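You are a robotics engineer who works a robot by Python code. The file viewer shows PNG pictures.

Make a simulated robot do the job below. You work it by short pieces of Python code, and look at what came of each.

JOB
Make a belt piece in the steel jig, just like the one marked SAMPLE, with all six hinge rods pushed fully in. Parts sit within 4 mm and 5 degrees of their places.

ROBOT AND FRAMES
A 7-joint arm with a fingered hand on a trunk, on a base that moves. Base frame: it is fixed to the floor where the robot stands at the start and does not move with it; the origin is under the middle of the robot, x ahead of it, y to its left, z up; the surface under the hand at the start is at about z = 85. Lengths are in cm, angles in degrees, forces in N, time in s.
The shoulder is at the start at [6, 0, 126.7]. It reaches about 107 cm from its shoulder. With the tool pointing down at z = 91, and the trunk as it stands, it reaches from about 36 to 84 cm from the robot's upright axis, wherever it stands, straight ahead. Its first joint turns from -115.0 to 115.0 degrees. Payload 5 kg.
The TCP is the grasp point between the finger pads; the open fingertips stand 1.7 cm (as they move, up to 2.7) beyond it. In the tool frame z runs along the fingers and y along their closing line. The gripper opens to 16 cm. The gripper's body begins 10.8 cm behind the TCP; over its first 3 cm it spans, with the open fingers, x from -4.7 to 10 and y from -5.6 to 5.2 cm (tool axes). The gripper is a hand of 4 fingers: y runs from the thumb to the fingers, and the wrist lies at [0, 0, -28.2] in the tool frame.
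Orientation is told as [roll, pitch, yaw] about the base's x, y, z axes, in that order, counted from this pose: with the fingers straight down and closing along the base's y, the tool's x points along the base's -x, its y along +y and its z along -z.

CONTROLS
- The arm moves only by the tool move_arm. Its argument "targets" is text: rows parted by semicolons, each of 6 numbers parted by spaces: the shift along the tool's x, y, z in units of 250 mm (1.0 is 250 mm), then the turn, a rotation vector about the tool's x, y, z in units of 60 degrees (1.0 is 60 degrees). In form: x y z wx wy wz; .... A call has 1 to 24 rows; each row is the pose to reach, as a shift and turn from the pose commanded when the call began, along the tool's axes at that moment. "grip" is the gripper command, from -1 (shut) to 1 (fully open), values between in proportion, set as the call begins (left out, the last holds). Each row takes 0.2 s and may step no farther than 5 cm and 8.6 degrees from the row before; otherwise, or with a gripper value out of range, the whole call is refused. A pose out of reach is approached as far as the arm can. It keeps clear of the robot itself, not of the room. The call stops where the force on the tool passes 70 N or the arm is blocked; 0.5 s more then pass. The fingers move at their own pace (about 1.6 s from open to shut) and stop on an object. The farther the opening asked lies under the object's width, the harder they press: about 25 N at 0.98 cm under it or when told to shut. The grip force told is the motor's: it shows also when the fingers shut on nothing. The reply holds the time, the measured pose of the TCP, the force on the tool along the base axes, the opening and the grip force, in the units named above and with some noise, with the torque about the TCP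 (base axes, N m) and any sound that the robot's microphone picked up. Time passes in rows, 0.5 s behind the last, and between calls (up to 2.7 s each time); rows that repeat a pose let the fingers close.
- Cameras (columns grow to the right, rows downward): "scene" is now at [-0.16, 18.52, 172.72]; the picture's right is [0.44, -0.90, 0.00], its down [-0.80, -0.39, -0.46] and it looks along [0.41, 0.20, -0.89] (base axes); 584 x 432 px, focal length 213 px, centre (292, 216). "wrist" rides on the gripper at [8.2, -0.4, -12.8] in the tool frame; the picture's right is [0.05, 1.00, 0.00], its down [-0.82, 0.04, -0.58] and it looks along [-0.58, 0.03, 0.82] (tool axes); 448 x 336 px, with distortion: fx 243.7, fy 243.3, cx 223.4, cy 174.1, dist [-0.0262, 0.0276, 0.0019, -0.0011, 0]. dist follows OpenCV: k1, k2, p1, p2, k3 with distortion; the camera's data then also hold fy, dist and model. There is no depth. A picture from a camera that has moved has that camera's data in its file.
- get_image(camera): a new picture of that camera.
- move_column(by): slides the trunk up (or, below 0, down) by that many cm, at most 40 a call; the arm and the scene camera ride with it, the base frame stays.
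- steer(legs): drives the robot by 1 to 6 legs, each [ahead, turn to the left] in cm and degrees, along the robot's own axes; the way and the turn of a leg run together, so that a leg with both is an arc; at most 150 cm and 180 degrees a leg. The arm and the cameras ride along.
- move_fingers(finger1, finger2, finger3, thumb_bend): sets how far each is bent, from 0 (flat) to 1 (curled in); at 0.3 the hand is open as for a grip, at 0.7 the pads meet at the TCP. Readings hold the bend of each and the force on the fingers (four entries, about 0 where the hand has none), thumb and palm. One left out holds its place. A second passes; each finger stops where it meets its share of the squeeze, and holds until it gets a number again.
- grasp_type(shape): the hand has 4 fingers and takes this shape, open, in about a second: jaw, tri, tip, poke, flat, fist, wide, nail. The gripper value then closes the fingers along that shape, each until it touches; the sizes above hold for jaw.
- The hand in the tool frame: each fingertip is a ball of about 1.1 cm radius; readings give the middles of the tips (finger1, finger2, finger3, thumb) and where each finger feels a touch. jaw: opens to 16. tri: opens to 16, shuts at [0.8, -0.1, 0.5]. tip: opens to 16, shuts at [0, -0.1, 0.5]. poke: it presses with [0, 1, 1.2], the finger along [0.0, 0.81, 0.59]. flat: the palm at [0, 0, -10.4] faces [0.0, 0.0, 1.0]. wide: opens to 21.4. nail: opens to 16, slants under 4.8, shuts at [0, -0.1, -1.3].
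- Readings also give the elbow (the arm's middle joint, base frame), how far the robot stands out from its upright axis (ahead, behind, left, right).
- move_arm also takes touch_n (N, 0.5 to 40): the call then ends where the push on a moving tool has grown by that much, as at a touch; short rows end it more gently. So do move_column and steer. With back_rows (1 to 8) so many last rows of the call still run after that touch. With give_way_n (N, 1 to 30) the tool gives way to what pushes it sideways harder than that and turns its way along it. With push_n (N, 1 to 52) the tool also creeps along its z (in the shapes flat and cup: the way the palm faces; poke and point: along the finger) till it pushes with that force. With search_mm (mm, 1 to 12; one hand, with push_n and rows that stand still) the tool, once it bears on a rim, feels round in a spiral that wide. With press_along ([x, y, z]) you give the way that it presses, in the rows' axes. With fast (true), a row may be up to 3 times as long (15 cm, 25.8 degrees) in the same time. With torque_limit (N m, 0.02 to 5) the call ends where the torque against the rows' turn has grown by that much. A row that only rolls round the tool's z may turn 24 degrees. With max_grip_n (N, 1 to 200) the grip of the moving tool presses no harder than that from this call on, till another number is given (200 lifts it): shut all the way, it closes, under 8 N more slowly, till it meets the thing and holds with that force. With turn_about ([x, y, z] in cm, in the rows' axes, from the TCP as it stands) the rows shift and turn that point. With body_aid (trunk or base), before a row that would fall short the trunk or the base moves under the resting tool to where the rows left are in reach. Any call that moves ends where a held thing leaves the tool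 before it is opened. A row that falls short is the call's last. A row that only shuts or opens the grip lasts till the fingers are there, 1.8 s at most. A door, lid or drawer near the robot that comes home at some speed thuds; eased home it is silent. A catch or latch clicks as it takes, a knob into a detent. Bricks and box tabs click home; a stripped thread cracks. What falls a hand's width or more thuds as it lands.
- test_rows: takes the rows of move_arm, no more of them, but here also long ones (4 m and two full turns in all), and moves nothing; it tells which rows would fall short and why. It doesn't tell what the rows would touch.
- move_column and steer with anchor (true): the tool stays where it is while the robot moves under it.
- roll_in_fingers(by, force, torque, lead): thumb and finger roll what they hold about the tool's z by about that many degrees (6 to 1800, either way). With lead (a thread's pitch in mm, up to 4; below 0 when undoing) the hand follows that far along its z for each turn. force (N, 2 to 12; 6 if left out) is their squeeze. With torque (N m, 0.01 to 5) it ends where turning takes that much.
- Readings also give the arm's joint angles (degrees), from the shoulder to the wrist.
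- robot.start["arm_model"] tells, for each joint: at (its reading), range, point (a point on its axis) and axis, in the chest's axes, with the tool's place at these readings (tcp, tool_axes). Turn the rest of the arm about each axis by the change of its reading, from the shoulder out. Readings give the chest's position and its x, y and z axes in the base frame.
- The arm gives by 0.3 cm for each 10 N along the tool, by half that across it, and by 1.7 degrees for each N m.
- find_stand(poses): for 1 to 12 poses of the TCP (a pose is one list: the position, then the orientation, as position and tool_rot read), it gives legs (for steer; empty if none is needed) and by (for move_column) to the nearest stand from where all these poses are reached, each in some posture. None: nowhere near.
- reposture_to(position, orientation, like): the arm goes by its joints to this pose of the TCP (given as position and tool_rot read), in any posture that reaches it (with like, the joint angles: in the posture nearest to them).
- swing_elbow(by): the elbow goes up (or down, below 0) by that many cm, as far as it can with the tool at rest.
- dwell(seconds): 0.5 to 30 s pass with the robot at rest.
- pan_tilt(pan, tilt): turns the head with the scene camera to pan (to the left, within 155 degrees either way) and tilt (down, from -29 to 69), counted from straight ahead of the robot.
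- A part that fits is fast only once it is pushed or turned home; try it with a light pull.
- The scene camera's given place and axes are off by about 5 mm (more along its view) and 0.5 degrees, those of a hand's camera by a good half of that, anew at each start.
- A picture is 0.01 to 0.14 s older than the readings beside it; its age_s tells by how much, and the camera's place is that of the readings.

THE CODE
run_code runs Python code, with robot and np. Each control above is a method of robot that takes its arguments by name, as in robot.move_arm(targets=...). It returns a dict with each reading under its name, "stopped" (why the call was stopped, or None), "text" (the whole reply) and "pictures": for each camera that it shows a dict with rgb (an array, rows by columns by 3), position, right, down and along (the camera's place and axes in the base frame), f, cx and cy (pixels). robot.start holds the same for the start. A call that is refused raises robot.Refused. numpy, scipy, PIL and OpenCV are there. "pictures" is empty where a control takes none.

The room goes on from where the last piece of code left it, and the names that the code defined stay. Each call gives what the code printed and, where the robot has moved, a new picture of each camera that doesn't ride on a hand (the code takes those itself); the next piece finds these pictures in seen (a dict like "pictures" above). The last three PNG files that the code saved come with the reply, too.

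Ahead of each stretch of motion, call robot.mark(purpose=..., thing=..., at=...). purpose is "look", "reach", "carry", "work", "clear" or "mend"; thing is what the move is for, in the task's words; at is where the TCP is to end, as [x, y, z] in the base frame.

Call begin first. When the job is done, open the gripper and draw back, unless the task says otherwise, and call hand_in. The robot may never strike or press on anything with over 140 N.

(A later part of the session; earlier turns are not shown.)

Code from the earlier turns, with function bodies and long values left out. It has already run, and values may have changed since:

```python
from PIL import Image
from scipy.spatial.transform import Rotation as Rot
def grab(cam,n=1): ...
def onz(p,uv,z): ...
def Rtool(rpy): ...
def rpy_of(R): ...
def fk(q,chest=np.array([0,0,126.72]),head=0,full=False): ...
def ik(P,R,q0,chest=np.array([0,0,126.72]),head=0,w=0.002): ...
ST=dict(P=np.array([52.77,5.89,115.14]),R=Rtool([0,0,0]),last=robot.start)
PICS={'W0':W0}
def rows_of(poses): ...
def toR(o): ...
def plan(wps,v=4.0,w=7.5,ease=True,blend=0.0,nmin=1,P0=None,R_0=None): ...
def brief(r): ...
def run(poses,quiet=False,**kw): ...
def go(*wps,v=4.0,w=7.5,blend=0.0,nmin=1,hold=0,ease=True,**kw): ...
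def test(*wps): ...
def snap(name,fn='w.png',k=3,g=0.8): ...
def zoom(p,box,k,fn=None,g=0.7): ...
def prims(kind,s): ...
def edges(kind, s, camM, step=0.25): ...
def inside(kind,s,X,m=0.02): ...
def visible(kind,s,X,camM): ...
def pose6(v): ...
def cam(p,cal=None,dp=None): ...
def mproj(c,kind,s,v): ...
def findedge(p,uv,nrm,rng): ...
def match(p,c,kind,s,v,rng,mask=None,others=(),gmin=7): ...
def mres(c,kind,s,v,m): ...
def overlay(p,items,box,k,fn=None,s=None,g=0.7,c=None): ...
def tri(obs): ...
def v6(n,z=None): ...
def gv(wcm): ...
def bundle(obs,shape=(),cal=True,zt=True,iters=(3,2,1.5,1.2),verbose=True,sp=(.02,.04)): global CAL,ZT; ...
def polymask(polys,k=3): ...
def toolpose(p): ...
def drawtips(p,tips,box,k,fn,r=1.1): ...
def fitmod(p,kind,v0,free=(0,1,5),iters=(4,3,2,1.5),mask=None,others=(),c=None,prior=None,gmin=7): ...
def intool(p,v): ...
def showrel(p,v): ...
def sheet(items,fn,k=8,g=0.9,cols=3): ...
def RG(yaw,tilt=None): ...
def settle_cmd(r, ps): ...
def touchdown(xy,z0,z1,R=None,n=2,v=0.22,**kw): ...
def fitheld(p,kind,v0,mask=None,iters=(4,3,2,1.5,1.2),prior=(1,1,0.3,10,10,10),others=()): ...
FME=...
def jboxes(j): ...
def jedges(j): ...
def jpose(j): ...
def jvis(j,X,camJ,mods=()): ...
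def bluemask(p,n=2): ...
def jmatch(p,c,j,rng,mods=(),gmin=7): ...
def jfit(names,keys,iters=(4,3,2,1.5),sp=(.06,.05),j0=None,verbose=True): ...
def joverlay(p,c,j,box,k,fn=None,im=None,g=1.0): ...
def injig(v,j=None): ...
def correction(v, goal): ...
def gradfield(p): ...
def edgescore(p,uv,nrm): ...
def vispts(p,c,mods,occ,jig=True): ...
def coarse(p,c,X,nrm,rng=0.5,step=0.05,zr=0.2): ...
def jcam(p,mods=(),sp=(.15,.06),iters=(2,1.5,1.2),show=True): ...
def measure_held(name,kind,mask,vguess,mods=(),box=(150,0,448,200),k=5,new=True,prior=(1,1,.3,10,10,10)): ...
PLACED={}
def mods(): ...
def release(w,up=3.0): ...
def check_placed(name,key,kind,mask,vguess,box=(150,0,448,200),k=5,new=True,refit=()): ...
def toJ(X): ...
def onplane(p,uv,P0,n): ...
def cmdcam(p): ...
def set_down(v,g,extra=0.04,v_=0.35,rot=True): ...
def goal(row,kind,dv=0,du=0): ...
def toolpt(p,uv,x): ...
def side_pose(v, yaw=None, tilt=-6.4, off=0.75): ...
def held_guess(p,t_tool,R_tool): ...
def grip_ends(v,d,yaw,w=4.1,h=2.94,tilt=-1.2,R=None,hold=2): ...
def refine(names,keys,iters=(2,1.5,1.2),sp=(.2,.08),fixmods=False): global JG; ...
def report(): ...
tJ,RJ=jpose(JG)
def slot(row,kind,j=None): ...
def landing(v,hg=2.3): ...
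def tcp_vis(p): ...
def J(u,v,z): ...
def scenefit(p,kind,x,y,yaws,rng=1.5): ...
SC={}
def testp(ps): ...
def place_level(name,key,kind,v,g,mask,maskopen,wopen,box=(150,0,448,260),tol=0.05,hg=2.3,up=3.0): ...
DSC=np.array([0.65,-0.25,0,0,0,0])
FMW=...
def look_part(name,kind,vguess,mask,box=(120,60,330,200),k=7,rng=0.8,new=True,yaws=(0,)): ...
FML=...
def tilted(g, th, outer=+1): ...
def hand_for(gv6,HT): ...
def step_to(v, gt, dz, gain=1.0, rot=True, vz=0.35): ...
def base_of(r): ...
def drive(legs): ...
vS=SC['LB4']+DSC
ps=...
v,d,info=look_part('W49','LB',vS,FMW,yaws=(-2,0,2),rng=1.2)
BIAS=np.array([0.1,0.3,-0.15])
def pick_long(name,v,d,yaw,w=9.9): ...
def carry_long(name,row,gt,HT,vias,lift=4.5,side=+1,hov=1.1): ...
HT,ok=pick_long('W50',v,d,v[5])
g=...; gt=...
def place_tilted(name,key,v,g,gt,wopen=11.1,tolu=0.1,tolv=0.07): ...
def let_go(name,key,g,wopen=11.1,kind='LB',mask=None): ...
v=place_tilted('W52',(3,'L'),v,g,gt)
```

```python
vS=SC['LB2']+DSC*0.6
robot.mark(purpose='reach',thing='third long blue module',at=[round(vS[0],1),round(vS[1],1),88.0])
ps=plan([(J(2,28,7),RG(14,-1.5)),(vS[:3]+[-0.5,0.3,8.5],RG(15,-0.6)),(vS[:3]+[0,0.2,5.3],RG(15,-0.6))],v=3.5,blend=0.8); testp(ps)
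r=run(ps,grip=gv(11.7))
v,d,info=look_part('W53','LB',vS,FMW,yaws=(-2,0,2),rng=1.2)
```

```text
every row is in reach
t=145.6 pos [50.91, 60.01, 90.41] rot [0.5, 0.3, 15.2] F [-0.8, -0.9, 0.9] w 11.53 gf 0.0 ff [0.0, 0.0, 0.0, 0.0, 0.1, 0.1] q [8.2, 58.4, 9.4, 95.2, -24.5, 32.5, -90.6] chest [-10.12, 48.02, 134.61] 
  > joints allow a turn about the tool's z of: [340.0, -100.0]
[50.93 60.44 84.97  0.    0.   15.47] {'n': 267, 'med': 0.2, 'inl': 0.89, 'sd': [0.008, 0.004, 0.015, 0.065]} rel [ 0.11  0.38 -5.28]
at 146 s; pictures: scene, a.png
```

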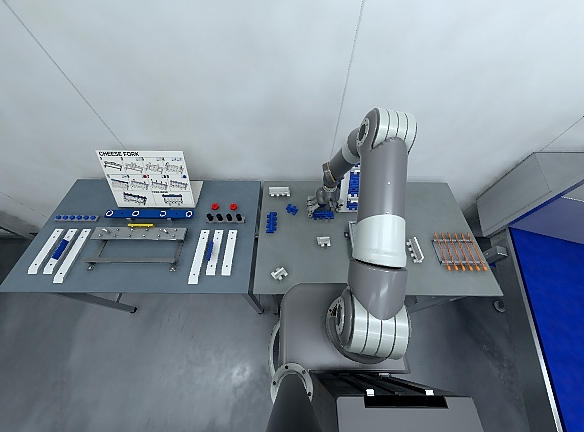

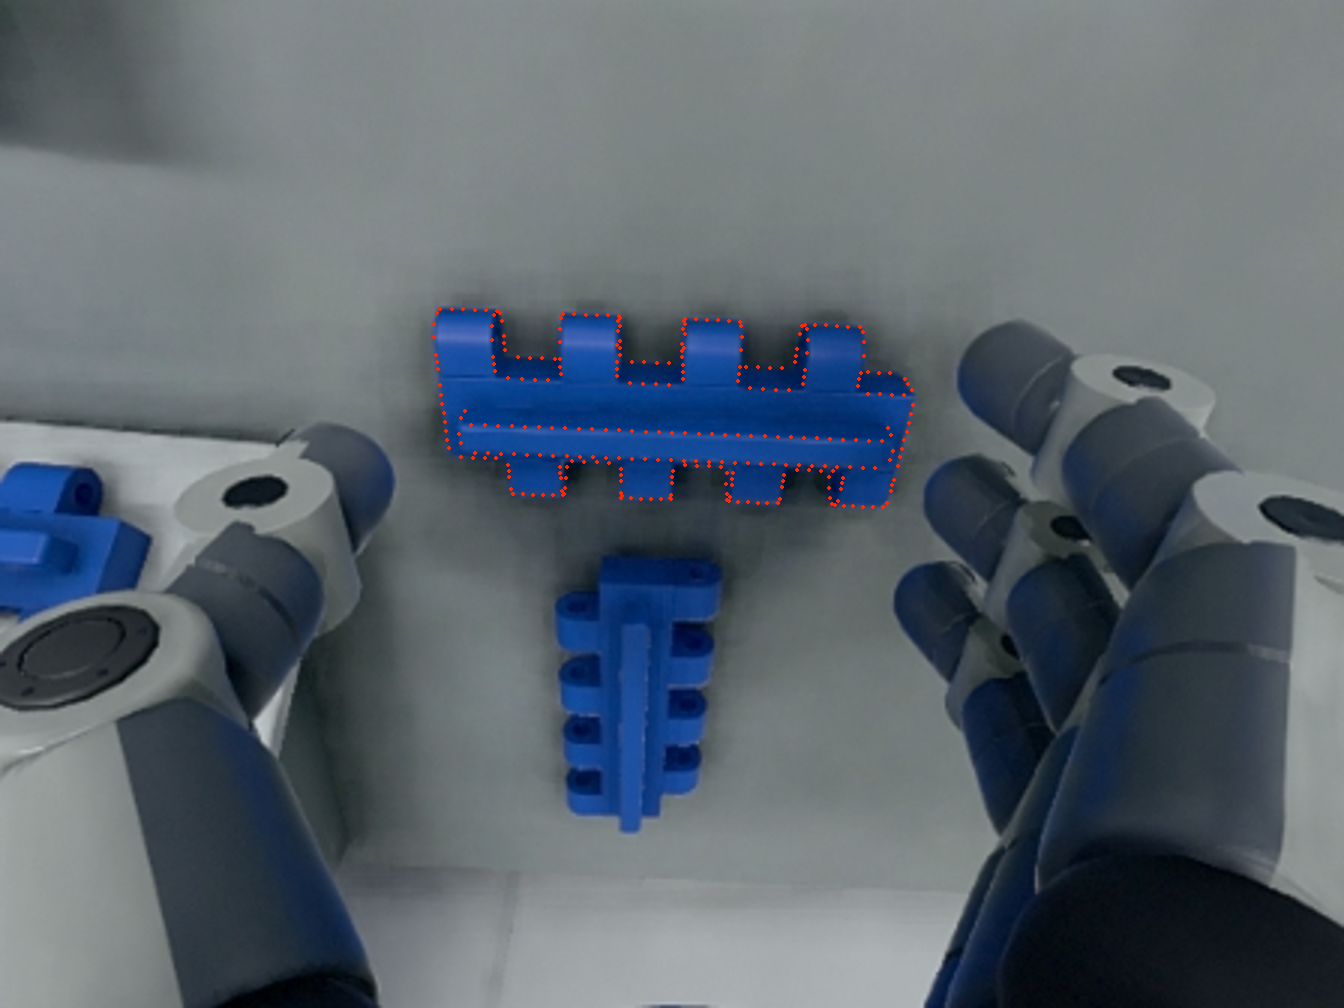

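```python
v1b,info1=fitmod(PICS['W53'],'LB',SC['LB1']+DSC*0.6,iters=(5,4,3,2)); print('LB1',v1b.round(2),info1); SC['LB1w']=v1b
HT,ok=pick_long('W54',v,d,v[5])
if ok:
    g=goal(7,'LB',0.0,0.04); gt=tilted(g,5.2)
    v=carry_long('W55',7,gt,HT,[(J(3,29,6.0),RG(13,1.0))],lift=3.0)
```

```text
LB1 [ 62.13  61.83  85.08   0.     0.   105.12] {'n': 154, 'med': 0.42, 'inl': 0.59, 'sd': [0.013, 0.009, 0.139]}
t=148.0 pos [50.79, 60.36, 88.21] rot [0.5, 0.2, 15.7] F [-0.4, 0.0, 0.2] w 9.9 gf 8.4 ff [0.0, 5.8, 0.0, 0.1, 5.8, 0.0] q [7.5, 61.2, 9.0, 93.6, -24.6, 31.0, -90.0] chest [-10.1, 48.02, 134.61] 
  > mean force: [0.12, -0.21, 0.0]
  > touch: [-, [-0.05, 5.55, 0.62], -, [-0.03, -5.12, 0.63]]
  > joints allow a turn about the tool's z of: [340.0, -100.0]
[50.79 60.7  85.06 -0.25 -0.19 15.28] {'n': 248, 'med': 0.2, 'inl': 0.89, 'sd': [0.011, 0.005, 0.016, 0.219, 0.232, 0.117]}
in tool: pos [-0.075  0.157  3.068] axis y_mod [-0.007   0.9999  0.0123] z_mod [ 0.0052  0.0124 -0.9999]
every row is in reach
t=150.9 pos [44.61, 39.85, 94.84] rot [-4.6, 0.6, 12.1] F [-0.4, -0.2, -0.1] w 9.86 gf 0.1 ff [0.0, 2.1, 0.0, 0.0, 1.9, 0.0] q [23.6, 47.2, 4.1, 111.3, -27.1, 25.0, -98.2] chest [-10.14, 48.14, 134.59] 
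  > touch: [-, [0.06, 5.33, 0.74], -, [0.01, -5.41, 0.68]]
  > joints allow a turn about the tool's z of: [360.0, -100.0]
  cam shift (base) [-0.08 -0.11  0.02] coarse [-0.1 -0.1  0.1] 0.64 sd [0.019 0.018 0.015] n [59, 92, 95, 0, 0, 0, 0]
[44.6  39.56 91.61 -5.18  0.89 11.75] {'n': 257, 'med': 0.21, 'inl': 0.91, 'sd': [0.01, 0.004, 0.014, 0.174, 0.191, 0.096]} 
  jig: [ 1.000e-02  1.274e+01  1.550e+00 -5.180e+00  8.900e-01  7.000e-02]
error [-0.03 -0.01  1.01  0.02  0.89  0.07]
at 151 s; pictures: scene, a.png
```

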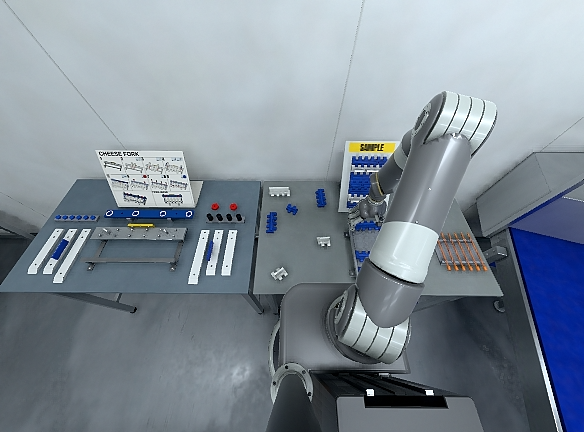

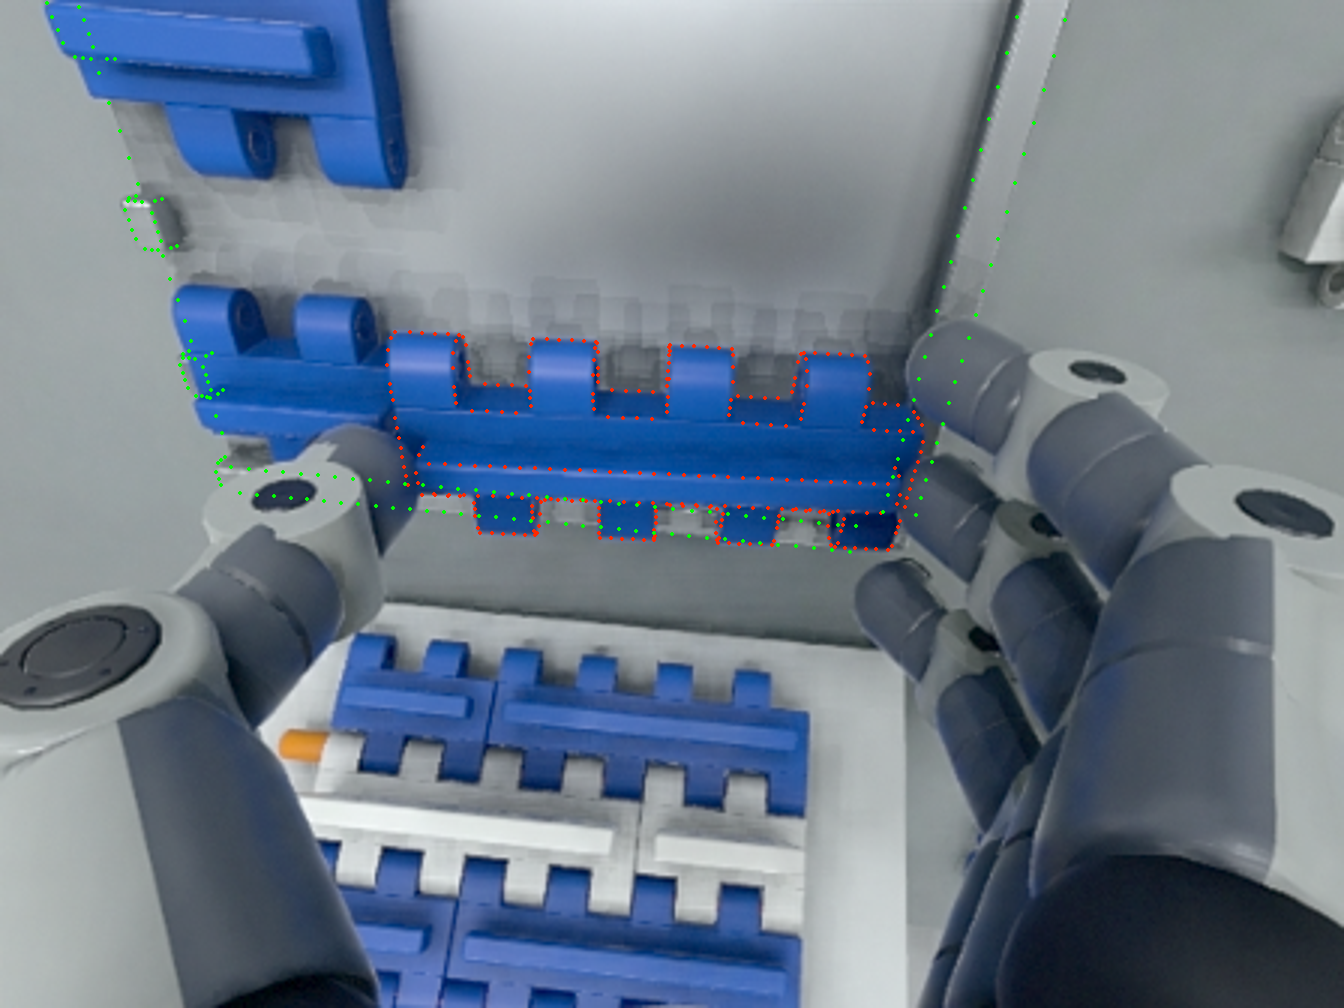

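```python
v=place_tilted('W56',(7,'L'),v,g,gt)
```

```text
t=152.0 pos [44.71, 39.88, 94.18] rot [-4.6, 0.6, 12.1] F [1.2, 0.1, -1.3] w 9.86 gf 0.4 ff [0.0, 2.1, 0.1, 0.0, 2.0, 0.0] q [23.3, 48.1, 3.8, 111.1, -27.1, 24.2, -97.7] chest [-10.16, 48.1, 134.59] 
  > touch: [-, [0.0, 5.32, 0.72], -, [-0.02, -5.44, 0.75]]
  > joints allow a turn about the tool's z of: [360.0, -100.0]
  cam shift (base) [ 0.04 -0.12 -0.08] coarse [ 0.05 -0.1  -0.1 ] 0.62 sd [0.018 0.018 0.014] n [71, 94, 98, 0, 0, 0, 0]
[44.56 39.48 90.97 -5.19  0.89 11.56] {'n': 255, 'med': 0.21, 'inl': 0.91, 'sd': [0.011, 0.004, 0.015, 0.183, 0.186, 0.102]} 
  jig: [-0.05 12.67  0.92 -5.19  0.89 -0.13]
error [-0.09 -0.08  0.38  0.01  0.89 -0.13]
t=152.9 pos [44.63, 39.95, 93.79] rot [-4.6, 0.5, 12.1] F [0.0, -0.7, -0.5] w 9.85 gf 0.5 ff [0.1, 1.9, 0.1, 0.1, 1.8, 0.0] q [23.1, 48.6, 3.7, 110.9, -27.1, 23.7, -97.3] chest [-10.16, 48.1, 134.59] 
  > touch: [-, [-0.04, 5.23, 0.69], -, [0.01, -5.42, 0.78]]
  > joints allow a turn about the tool's z of: [360.0, -100.0]
  cam shift (base) [-0.06 -0.13 -0.03] coarse [-0.1 -0.1 -0. ] 0.63 sd [0.018 0.018 0.014] n [74, 90, 92, 0, 0, 0, 0]
[44.57 39.62 90.55 -5.13  0.12 11.69] {'n': 253, 'med': 0.2, 'inl': 0.91, 'sd': [0.011, 0.005, 0.015, 0.199, 0.194, 0.109]} 
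  jig: [-1.000e-02  1.281e+01  5.000e-01 -5.130e+00  1.200e-01  1.000e-02]
error [-0.05  0.05 -0.04  0.07  0.12  0.01]
t=155.5 pos [44.77, 40.05, 96.63] rot [-4.8, 0.5, 12.0] F [0.5, 0.4, 1.1] w 11.1 gf 0.0 ff [0.1, 0.0, 0.0, 0.1, 0.0, 0.0] q [24.0, 44.8, 4.9, 112.1, -27.3, 26.9, -98.9] chest [-10.1, 48.16, 134.6] 
  > joints allow a turn about the tool's z of: [360.0, -100.0]
  cam shift (base) [-0.   -0.07 -0.05] coarse [ 0.   -0.05 -0.  ] 0.68 sd [0.02  0.02  0.016] n [88, 136, 99, 0, 0, 0, 0]
(7, 'L') {'n': 264, 'med': 0.19, 'inl': 0.96, 'sd': [0.008, 0.004, 0.016, 0.06]} jig: [ 1.000e-01  1.283e+01 -1.000e-02  0.000e+00  0.000e+00  1.600e-01] goal [-0.   12.73]
  (1, 'L') du 0.15 dv 0.09 yaw 0.21
  (1, 'S') du 0.11 dv 0.03 yaw -0.19
  (3, 'L') du 0.09 dv 0.09 yaw -0.07
  (3, 'S') du 0.03 dv -0.08 yaw 0.88
  (5, 'S') du -0.00 dv -0.07 yaw 0.32
  (7, 'L') du 0.10 dv 0.10 yaw 0.16
  (7, 'S') du 0.11 dv 0.02 yaw 0.28
at 155 s; pictures: scene, a.png
```

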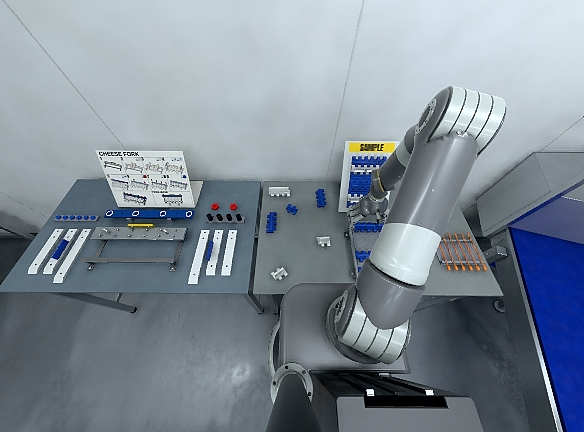

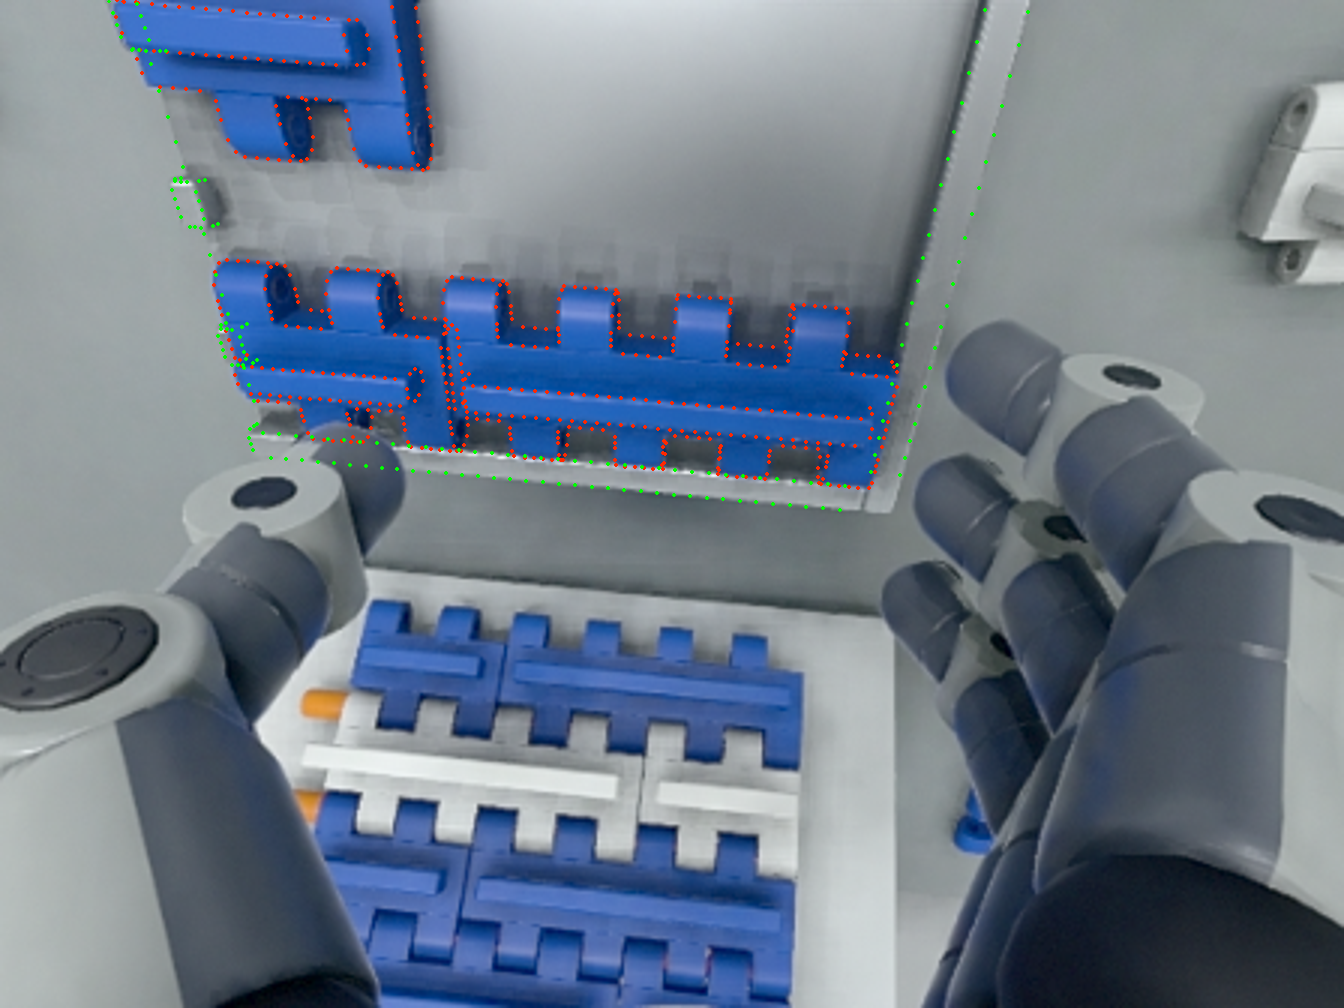

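```python
vS=SC['LB3']+np.array([0.35,0.1,0,0,0,0.5])
robot.mark(purpose='reach',thing='fourth long blue module',at=[round(vS[0],1),round(vS[1],1),88.0])
ps=plan([(J(-1,28,7.5),RG(40,-2)),(vS[:3]+[0,-3,9],RG(98,-0.6)),(vS[:3]+[0,0,5.3],RG(102.7,-0.6))],v=4,blend=0.9); testp(ps)
r=run(ps,grip=gv(11.7))
v,d,info=look_part('W57','LB',vS,FMW,yaws=(-2,0,2),rng=1.2)
```

```text
every row is in reach
t=159.2 pos [40.82, 85.09, 90.14] rot [0.6, 0.2, 102.7] F [-0.1, 0.3, 0.5] w 11.63 gf 0.0 ff [0.0, 0.1, 0.0, 0.1, 0.0, 0.0] q [-8.5, 62.8, 24.6, 91.7, -50.3, 41.1, -137.0] chest [-10.1, 48.2, 134.59] 
  > joints allow a turn about the tool's z of: [360.0, -40.0]
[ 40.53  85.39  85.16   0.     0.   103.55] {'n': 275, 'med': 0.29, 'inl': 0.88, 'sd': [0.005, 0.009, 0.015, 0.071]} rel [-0.13  0.53 -5.19]
at 159 s; pictures: scene, a.png
```

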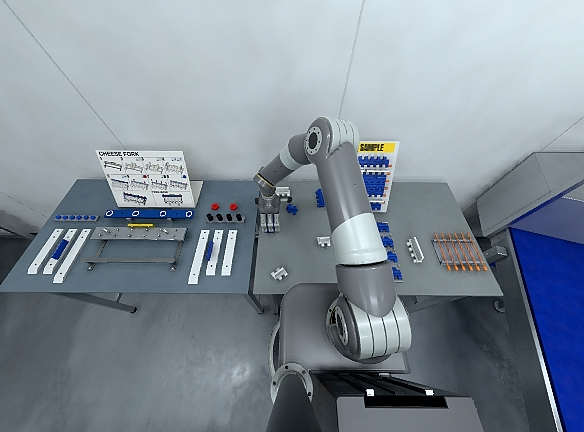

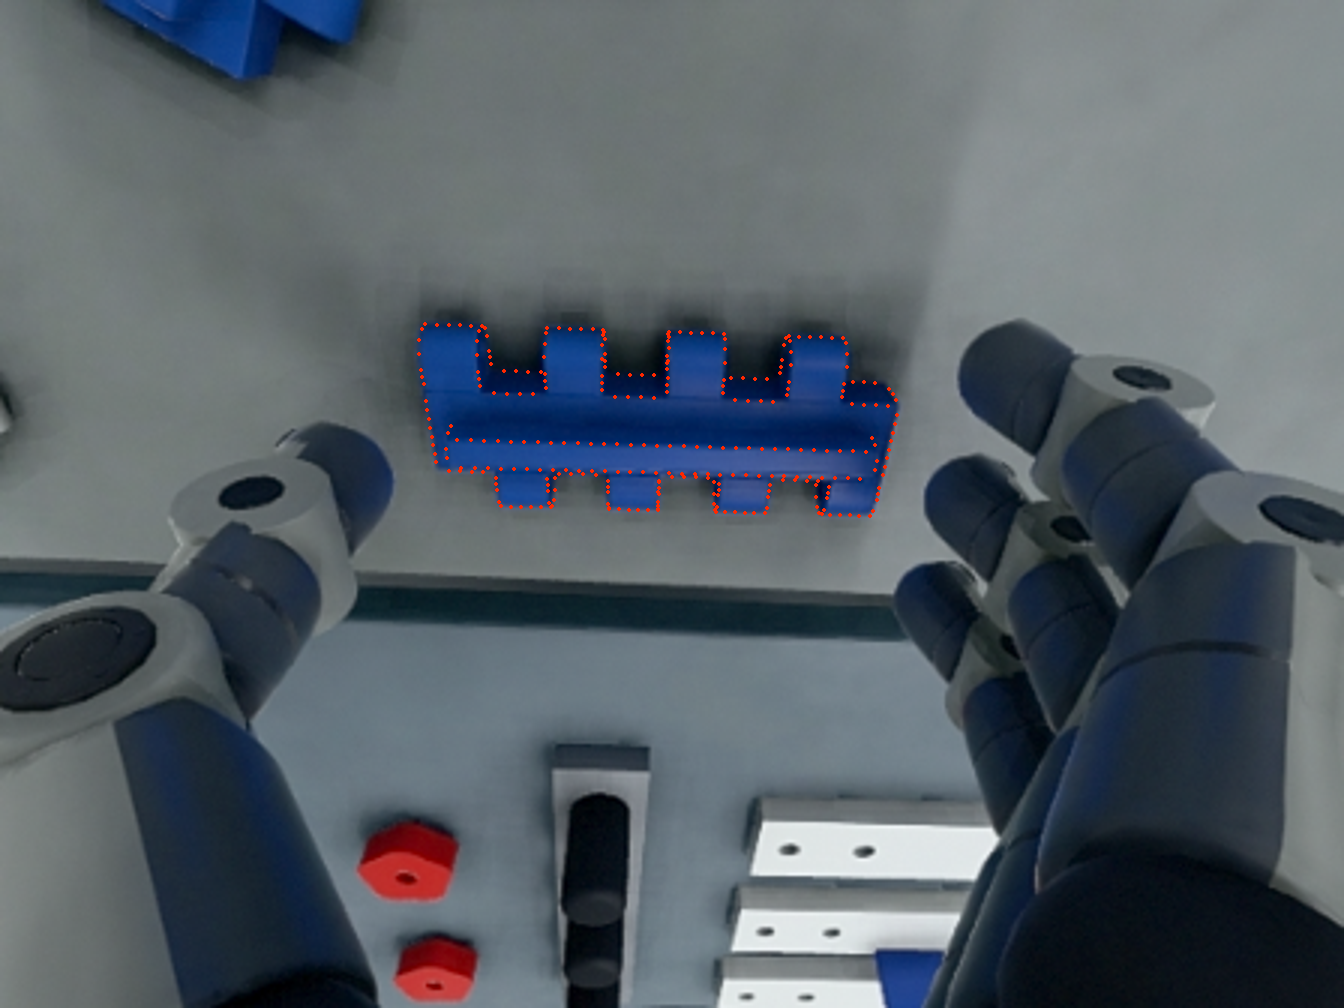

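```python
def pick_long(name,v,d,yaw,w=9.9,h=2.95):
    r=grip_ends(v,d,yaw,w=w,tilt=-0.7,h=h)
    p=snap(name,None); p['mask']=FML
    v0=v.copy(); v0[5]=yaw
    vh,info=fitmod(p,'LB',v0,free=range(6),prior=(1,1,.3,10,10,10)); print(vh.round(2),info); showrel(p,vh)
    ff=r['finger forces']; return intool(p,vh),(ff[1]>1.5 and ff[4]>1.5 and info['inl']>0.7)
HT,ok=pick_long('W58',v,d,v[5])
if ok:
    g=goal(5,'LB',-0.02,0.04); gt=tilted(g,5.0)
    v=carry_long('W59',5,gt,HT,[(J(2,52,6.5),RG(92,-0.6)),(J(-6.5,25,7),None)])
```

```text
t=162.0 pos [40.56, 85.6, 88.3] rot [0.8, 0.1, 103.8] F [-0.9, 0.2, 1.6] w 9.61 gf 2.9 ff [0.0, 4.3, 0.0, 0.0, 4.0, 0.1] q [-9.6, 65.3, 24.0, 90.0, -51.0, 40.1, -136.7] chest [-10.11, 48.19, 134.59] 
  > mean force: [-0.04, 0.05, 0.17]
  > touch: [-, [0.08, 5.48, 0.91], -, [-0.07, -5.21, 0.66]]
  > joints allow a turn about the tool's z of: [360.0, -40.0]
[ 40.33  85.37  84.97  -0.3    0.39 103.47] {'n': 245, 'med': 0.21, 'inl': 0.82, 'sd': [0.005, 0.012, 0.017, 0.184, 0.211, 0.105]}
in tool: pos [0.045 0.096 3.225] axis y_mod [-0.0027  0.9998  0.0185] z_mod [-0.0049  0.0185 -0.9998]
every row is in reach
t=167.1 pos [37.2, 38.42, 94.95] rot [-4.1, 0.0, 11.9] F [0.6, 0.0, -0.3] w 9.85 gf 0.9 ff [0.0, 1.8, 0.0, 0.1, 1.8, 0.0] q [26.2, 42.7, 2.4, 124.0, -28.7, 14.9, -94.0] chest [-10.09, 48.19, 134.58] 
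  > touch: [-, [0.0, 5.29, 0.83], -, [0.02, -5.34, 0.82]]
  > joints allow a turn about the tool's z of: [360.0, -110.0]
  cam shift (base) [-0.08 -0.11  0.01] coarse [-0.05 -0.1  -0.  ] 0.62 sd [0.015 0.013 0.007] n [70, 68, 96, 82, 0, 0, 175, 225]
[37.18 38.01 91.6  -4.88 -1.09 11.91] {'n': 256, 'med': 0.24, 'inl': 0.87, 'sd': [0.01, 0.004, 0.014, 0.179, 0.201, 0.092]} 
  jig: [-7.57 12.73  1.55 -4.88 -1.09  0.23]
error [-0.01 -0.    1.03  0.12 -1.09  0.23]
at 167 s; pictures: scene, a.png
```

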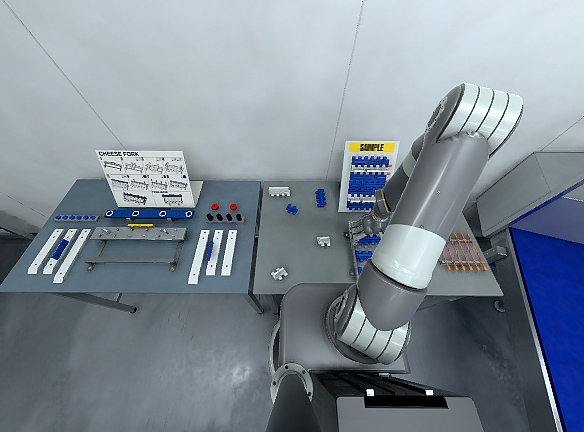

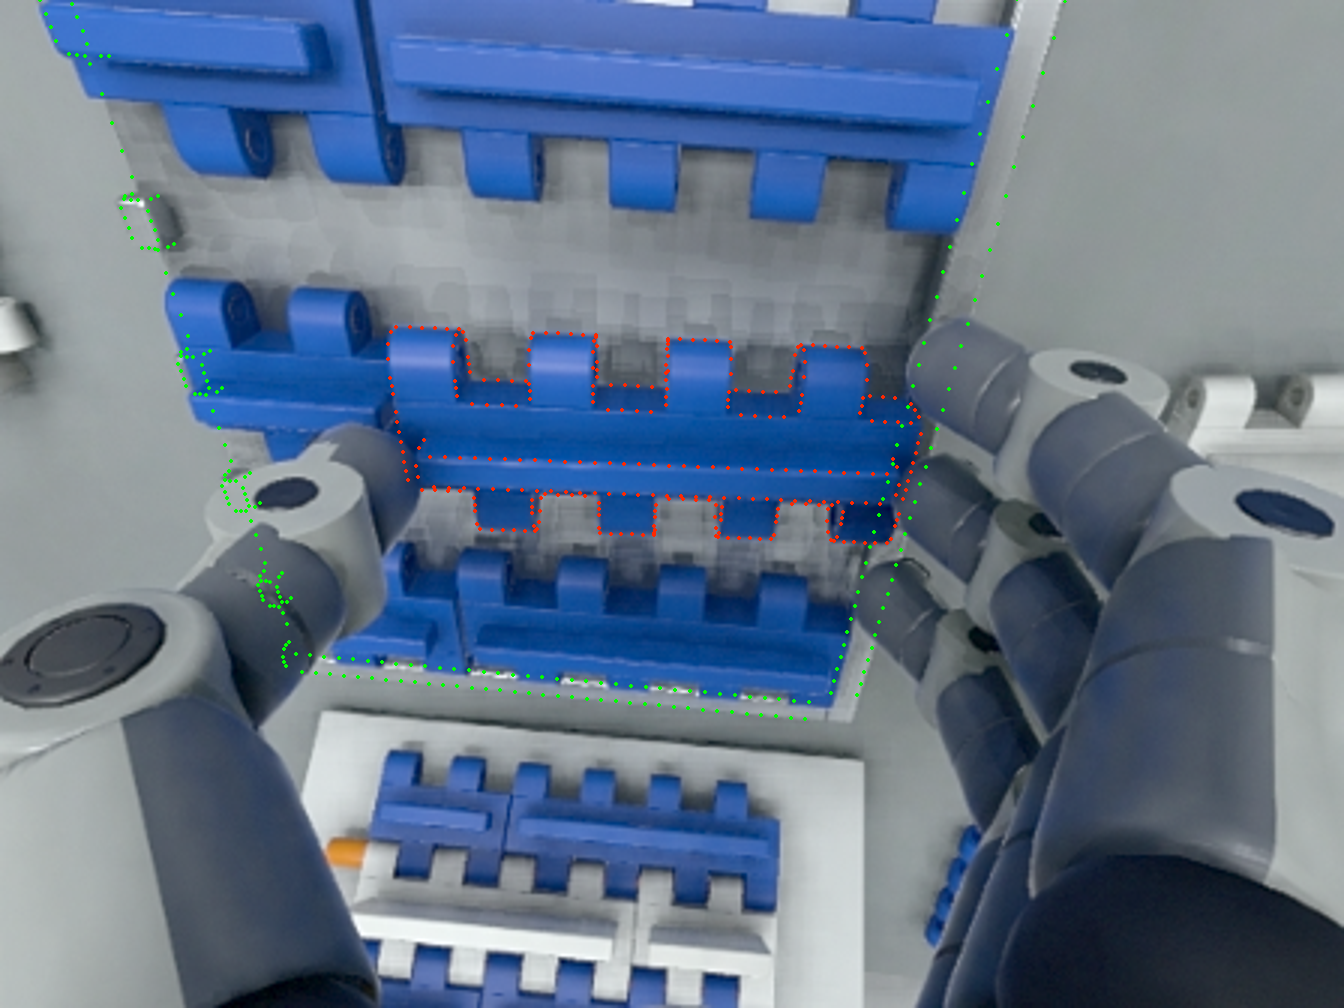

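```python
v=place_tilted('W60',(5,'L'),v,g,gt)
```

```text
t=168.4 pos [37.4, 38.27, 94.33] rot [-4.1, 0.0, 11.9] F [0.2, -0.4, -1.6] w 9.85 gf 0.7 ff [0.0, 1.8, 0.0, 0.1, 1.6, 0.1] q [25.9, 43.6, 2.1, 123.5, -28.8, 14.2, -93.6] chest [-10.12, 48.18, 134.58] 
  > touch: [-, [0.01, 5.31, 0.89], -, [0.03, -5.41, 0.88]]
  > joints allow a turn about the tool's z of: [360.0, -110.0]
  cam shift (base) [-0.18 -0.1   0.  ] coarse [-0.15 -0.1  -0.  ] 0.61 sd [0.015 0.012 0.007] n [64, 62, 97, 82, 0, 0, 167, 209]
[37.3  37.93 91.02 -4.93 -0.97 11.87] {'n': 255, 'med': 0.22, 'inl': 0.87, 'sd': [0.01, 0.004, 0.014, 0.181, 0.198, 0.092]} 
  jig: [-7.47 12.63  0.97 -4.93 -0.97  0.19]
error [ 0.09 -0.11  0.45  0.07 -0.97  0.19]
t=169.3 pos [37.33, 38.39, 93.76] rot [-4.1, 0.0, 11.9] F [1.0, 1.5, -0.4] w 9.85 gf 0.6 ff [0.0, 2.0, 0.1, 0.0, 1.9, 0.1] q [25.5, 44.3, 1.7, 123.4, -28.7, 13.5, -93.1] chest [-10.12, 48.17, 134.58] 
  > touch: [-, [0.0, 5.26, 0.87], -, [0.0, -5.35, 0.82]]
  > joints allow a turn about the tool's z of: [360.0, -110.0]
  cam shift (base) [-0.19 -0.12  0.02] coarse [-0.15 -0.1  -0.  ] 0.59 sd [0.014 0.012 0.006] n [64, 64, 95, 84, 0, 0, 178, 212]
[ 3.715e+01  3.797e+01  9.056e+01 -4.680e+00  2.000e-02  1.187e+01] {'n': 260, 'med': 0.21, 'inl': 0.87, 'sd': [0.011, 0.004, 0.015, 0.19, 0.198, 0.099]} 
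  jig: [-7.61 12.69  0.51 -4.68  0.02  0.19]
error [-0.05 -0.04 -0.01  0.32  0.02  0.19]
t=171.9 pos [37.14, 38.34, 96.77] rot [-4.2, 0.0, 11.9] F [0.3, 0.3, 0.0] w 11.03 gf 0.2 ff [0.1, 0.0, 0.0, 0.0, 0.0, 0.0] q [27.4, 39.8, 3.7, 125.0, -29.1, 17.1, -95.1] chest [-10.12, 48.17, 134.58] 
  > joints allow a turn about the tool's z of: [360.0, -110.0]
  cam shift (base) [-0.12 -0.17  0.09] coarse [-0.1  -0.15  0.1 ] 0.64 sd [0.017 0.015 0.007] n [97, 71, 137, 90, 0, 0, 183, 235]
(5, 'L') {'n': 273, 'med': 0.2, 'inl': 0.95, 'sd': [0.008, 0.004, 0.016, 0.056]} jig: [-7.58 12.66  0.02  0.    0.    0.22] goal [-7.6  12.73]
  (1, 'L') du 0.15 dv 0.09 yaw 0.21
  (1, 'S') du 0.11 dv 0.03 yaw -0.19
  (3, 'L') du 0.09 dv 0.09 yaw -0.07
  (3, 'S') du 0.03 dv -0.08 yaw 0.88
  (5, 'L') du 0.02 dv -0.07 yaw 0.22
  (5, 'S') du -0.00 dv -0.07 yaw 0.32
  (7, 'L') du 0.10 dv 0.10 yaw 0.16
  (7, 'S') du 0.11 dv 0.02 yaw 0.28
at 172 s; pictures: scene, a.png
```

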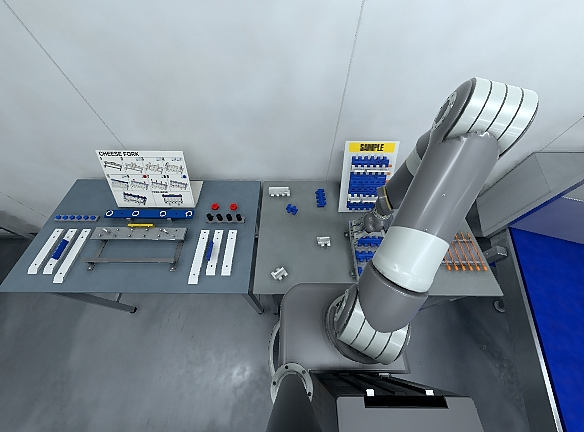

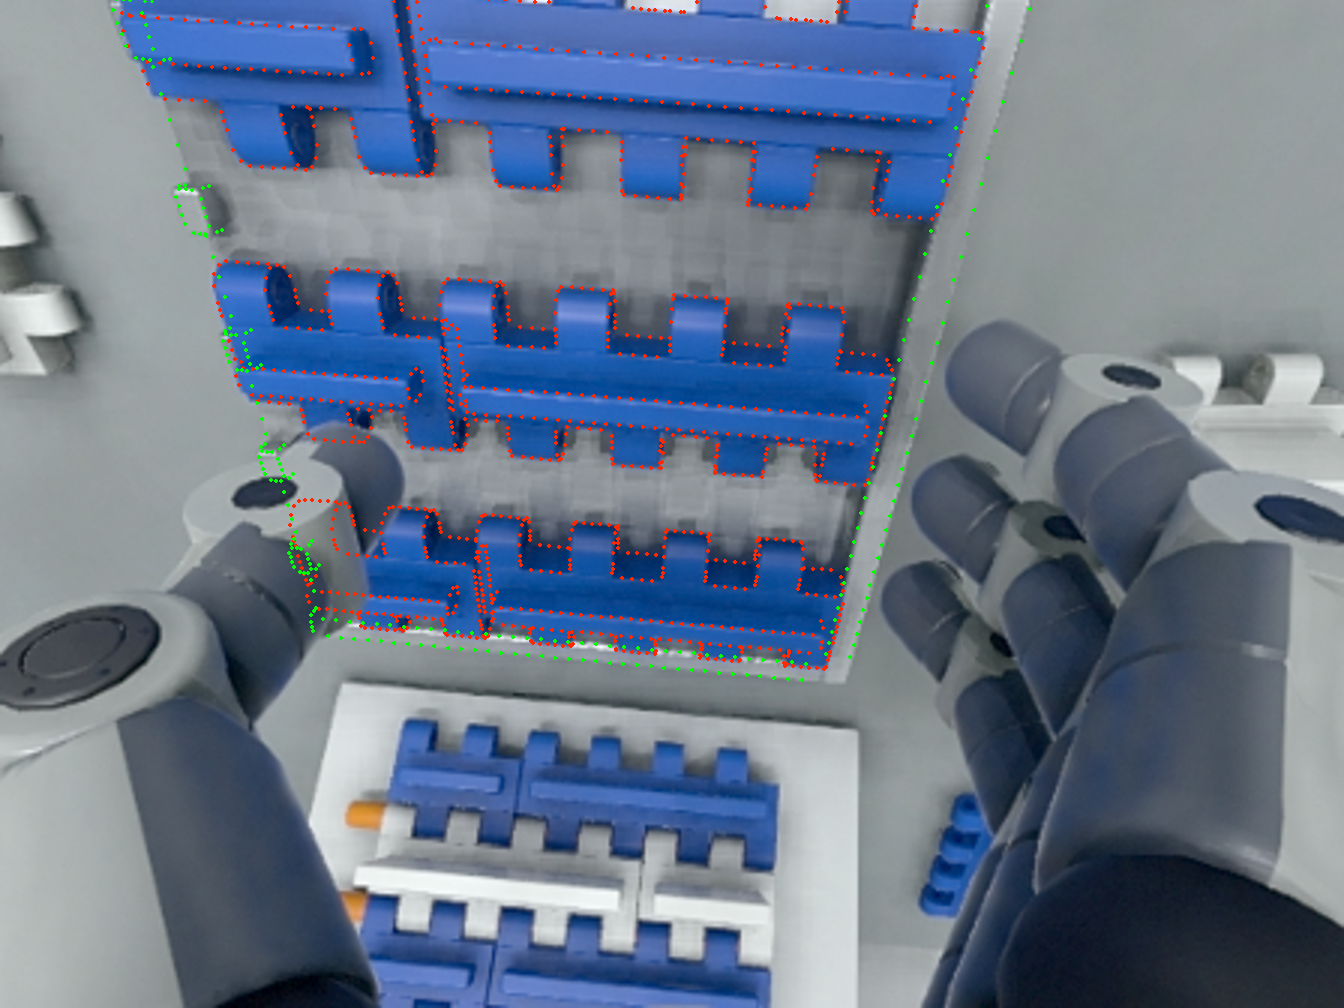

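```python
PICS['W52c']['keys']=[k for k in PICS['W52c']['keys'] if k!=(5,'S')]
PICS['W56c']['keys']=[k for k in PICS['W56c']['keys'] if k[0]==7]
refine(['W52c','W56c','W60c'],['W','du','dn'],sp=(.3,.08))
vS=SC['SB1']+np.array([0.3,0.15,0,0,0,0.7])
robot.mark(purpose='reach',thing='last short blue module',at=[round(vS[0],1),round(vS[1],1),88.0])
ps=plan([(J(-2,28,7.5),RG(3,-2.5)),(vS[:3]+[-2,-2,9],RG(-14,-1.2)),(vS[:3]+[0,0,5.3],RG(-14.2,-1.2))],v=4,blend=0.9); testp(ps)
r=run(ps,grip=gv(5.7))
v,d,info=look_part('W61','SB',vS,FME,yaws=(-3,0,3),rng=1.2)
```

```text
{'W': 18.838, 'du': 2.73, 'dn': 2.795}
  (1, 'L') du 0.19 dv 0.11 yaw 0.07
  (1, 'S') du 0.16 dv 0.04 yaw -0.19
  (3, 'L') du 0.14 dv 0.09 yaw -0.20
  (3, 'S') du 0.05 dv -0.09 yaw 0.57
  (5, 'L') du 0.07 dv -0.08 yaw 0.15
  (5, 'S') du 0.04 dv -0.08 yaw 0.16
  (7, 'L') du 0.10 dv 0.09 yaw 0.19
  (7, 'S') du 0.13 dv -0.01 yaw 0.22
{'W52c': [-0.11, 0.01, -0.02, 0.01, -0.09, 0.14], 'W56c': [-0.07, -0.03, 0.02, -0.03, -0.03, 0.06], 'W60c': [-0.13, -0.02, -0.12, 0.02, -0.04, 0.04]}
every row is in reach
t=174.9 pos [50.91, 76.43, 90.46] rot [0.9, 0.3, -13.9] F [1.1, -0.8, 0.8] w 5.77 gf 0.0 ff [0.0, 0.0, 0.0, 0.1, 0.0, 0.0] q [-11.8, 62.3, 3.4, 83.9, -14.0, 38.9, -57.8] chest [-10.12, 48.2, 134.62] 
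  > joints allow a turn about the tool's z of: [290.0, -140.0]
[ 50.89  76.72  85.05   0.     0.   -14.38] {'n': 144, 'med': 0.2, 'inl': 0.92, 'sd': [0.018, 0.006, 0.035, 0.152]} rel [ 0.07  0.3  -5.41]
at 175 s; pictures: scene, a.png
```

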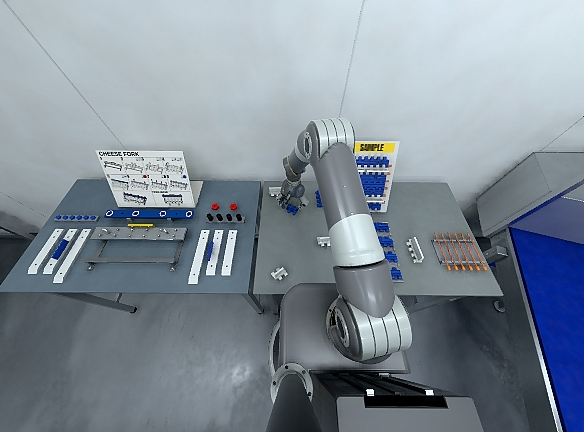

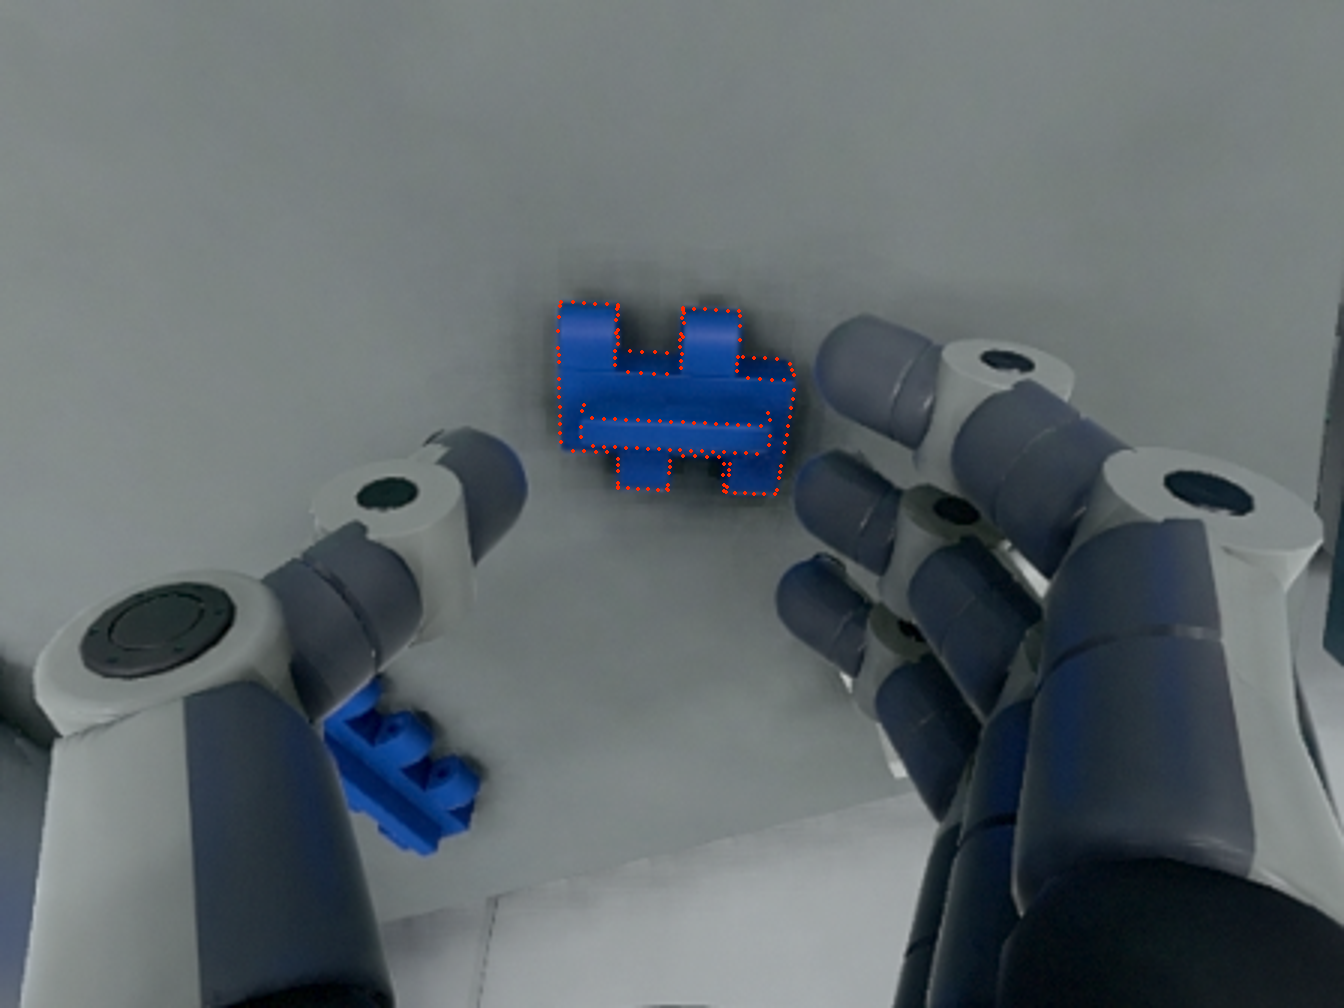

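```python
import inspect
p=snap('ctx0','w.png')
s=grab('scene'); Image.fromarray(s['rgb']).resize((584*2,432*2),Image.BICUBIC).save('s.png')
print(list(PICS.keys())[-25:])
```

```text
['W44', 'W45', 'W46', 'W47', 'W48', 'W49', 'W50', 'W51', 'W52a', 'W52b', 'W52c', 'W53', 'W54', 'W55', 'W56a', 'W56b', 'W56c', 'W57', 'W58', 'W59', 'W60a', 'W60b', 'W60c', 'W61', 'ctx0']
at 175 s; pictures: w.png, s.png
```

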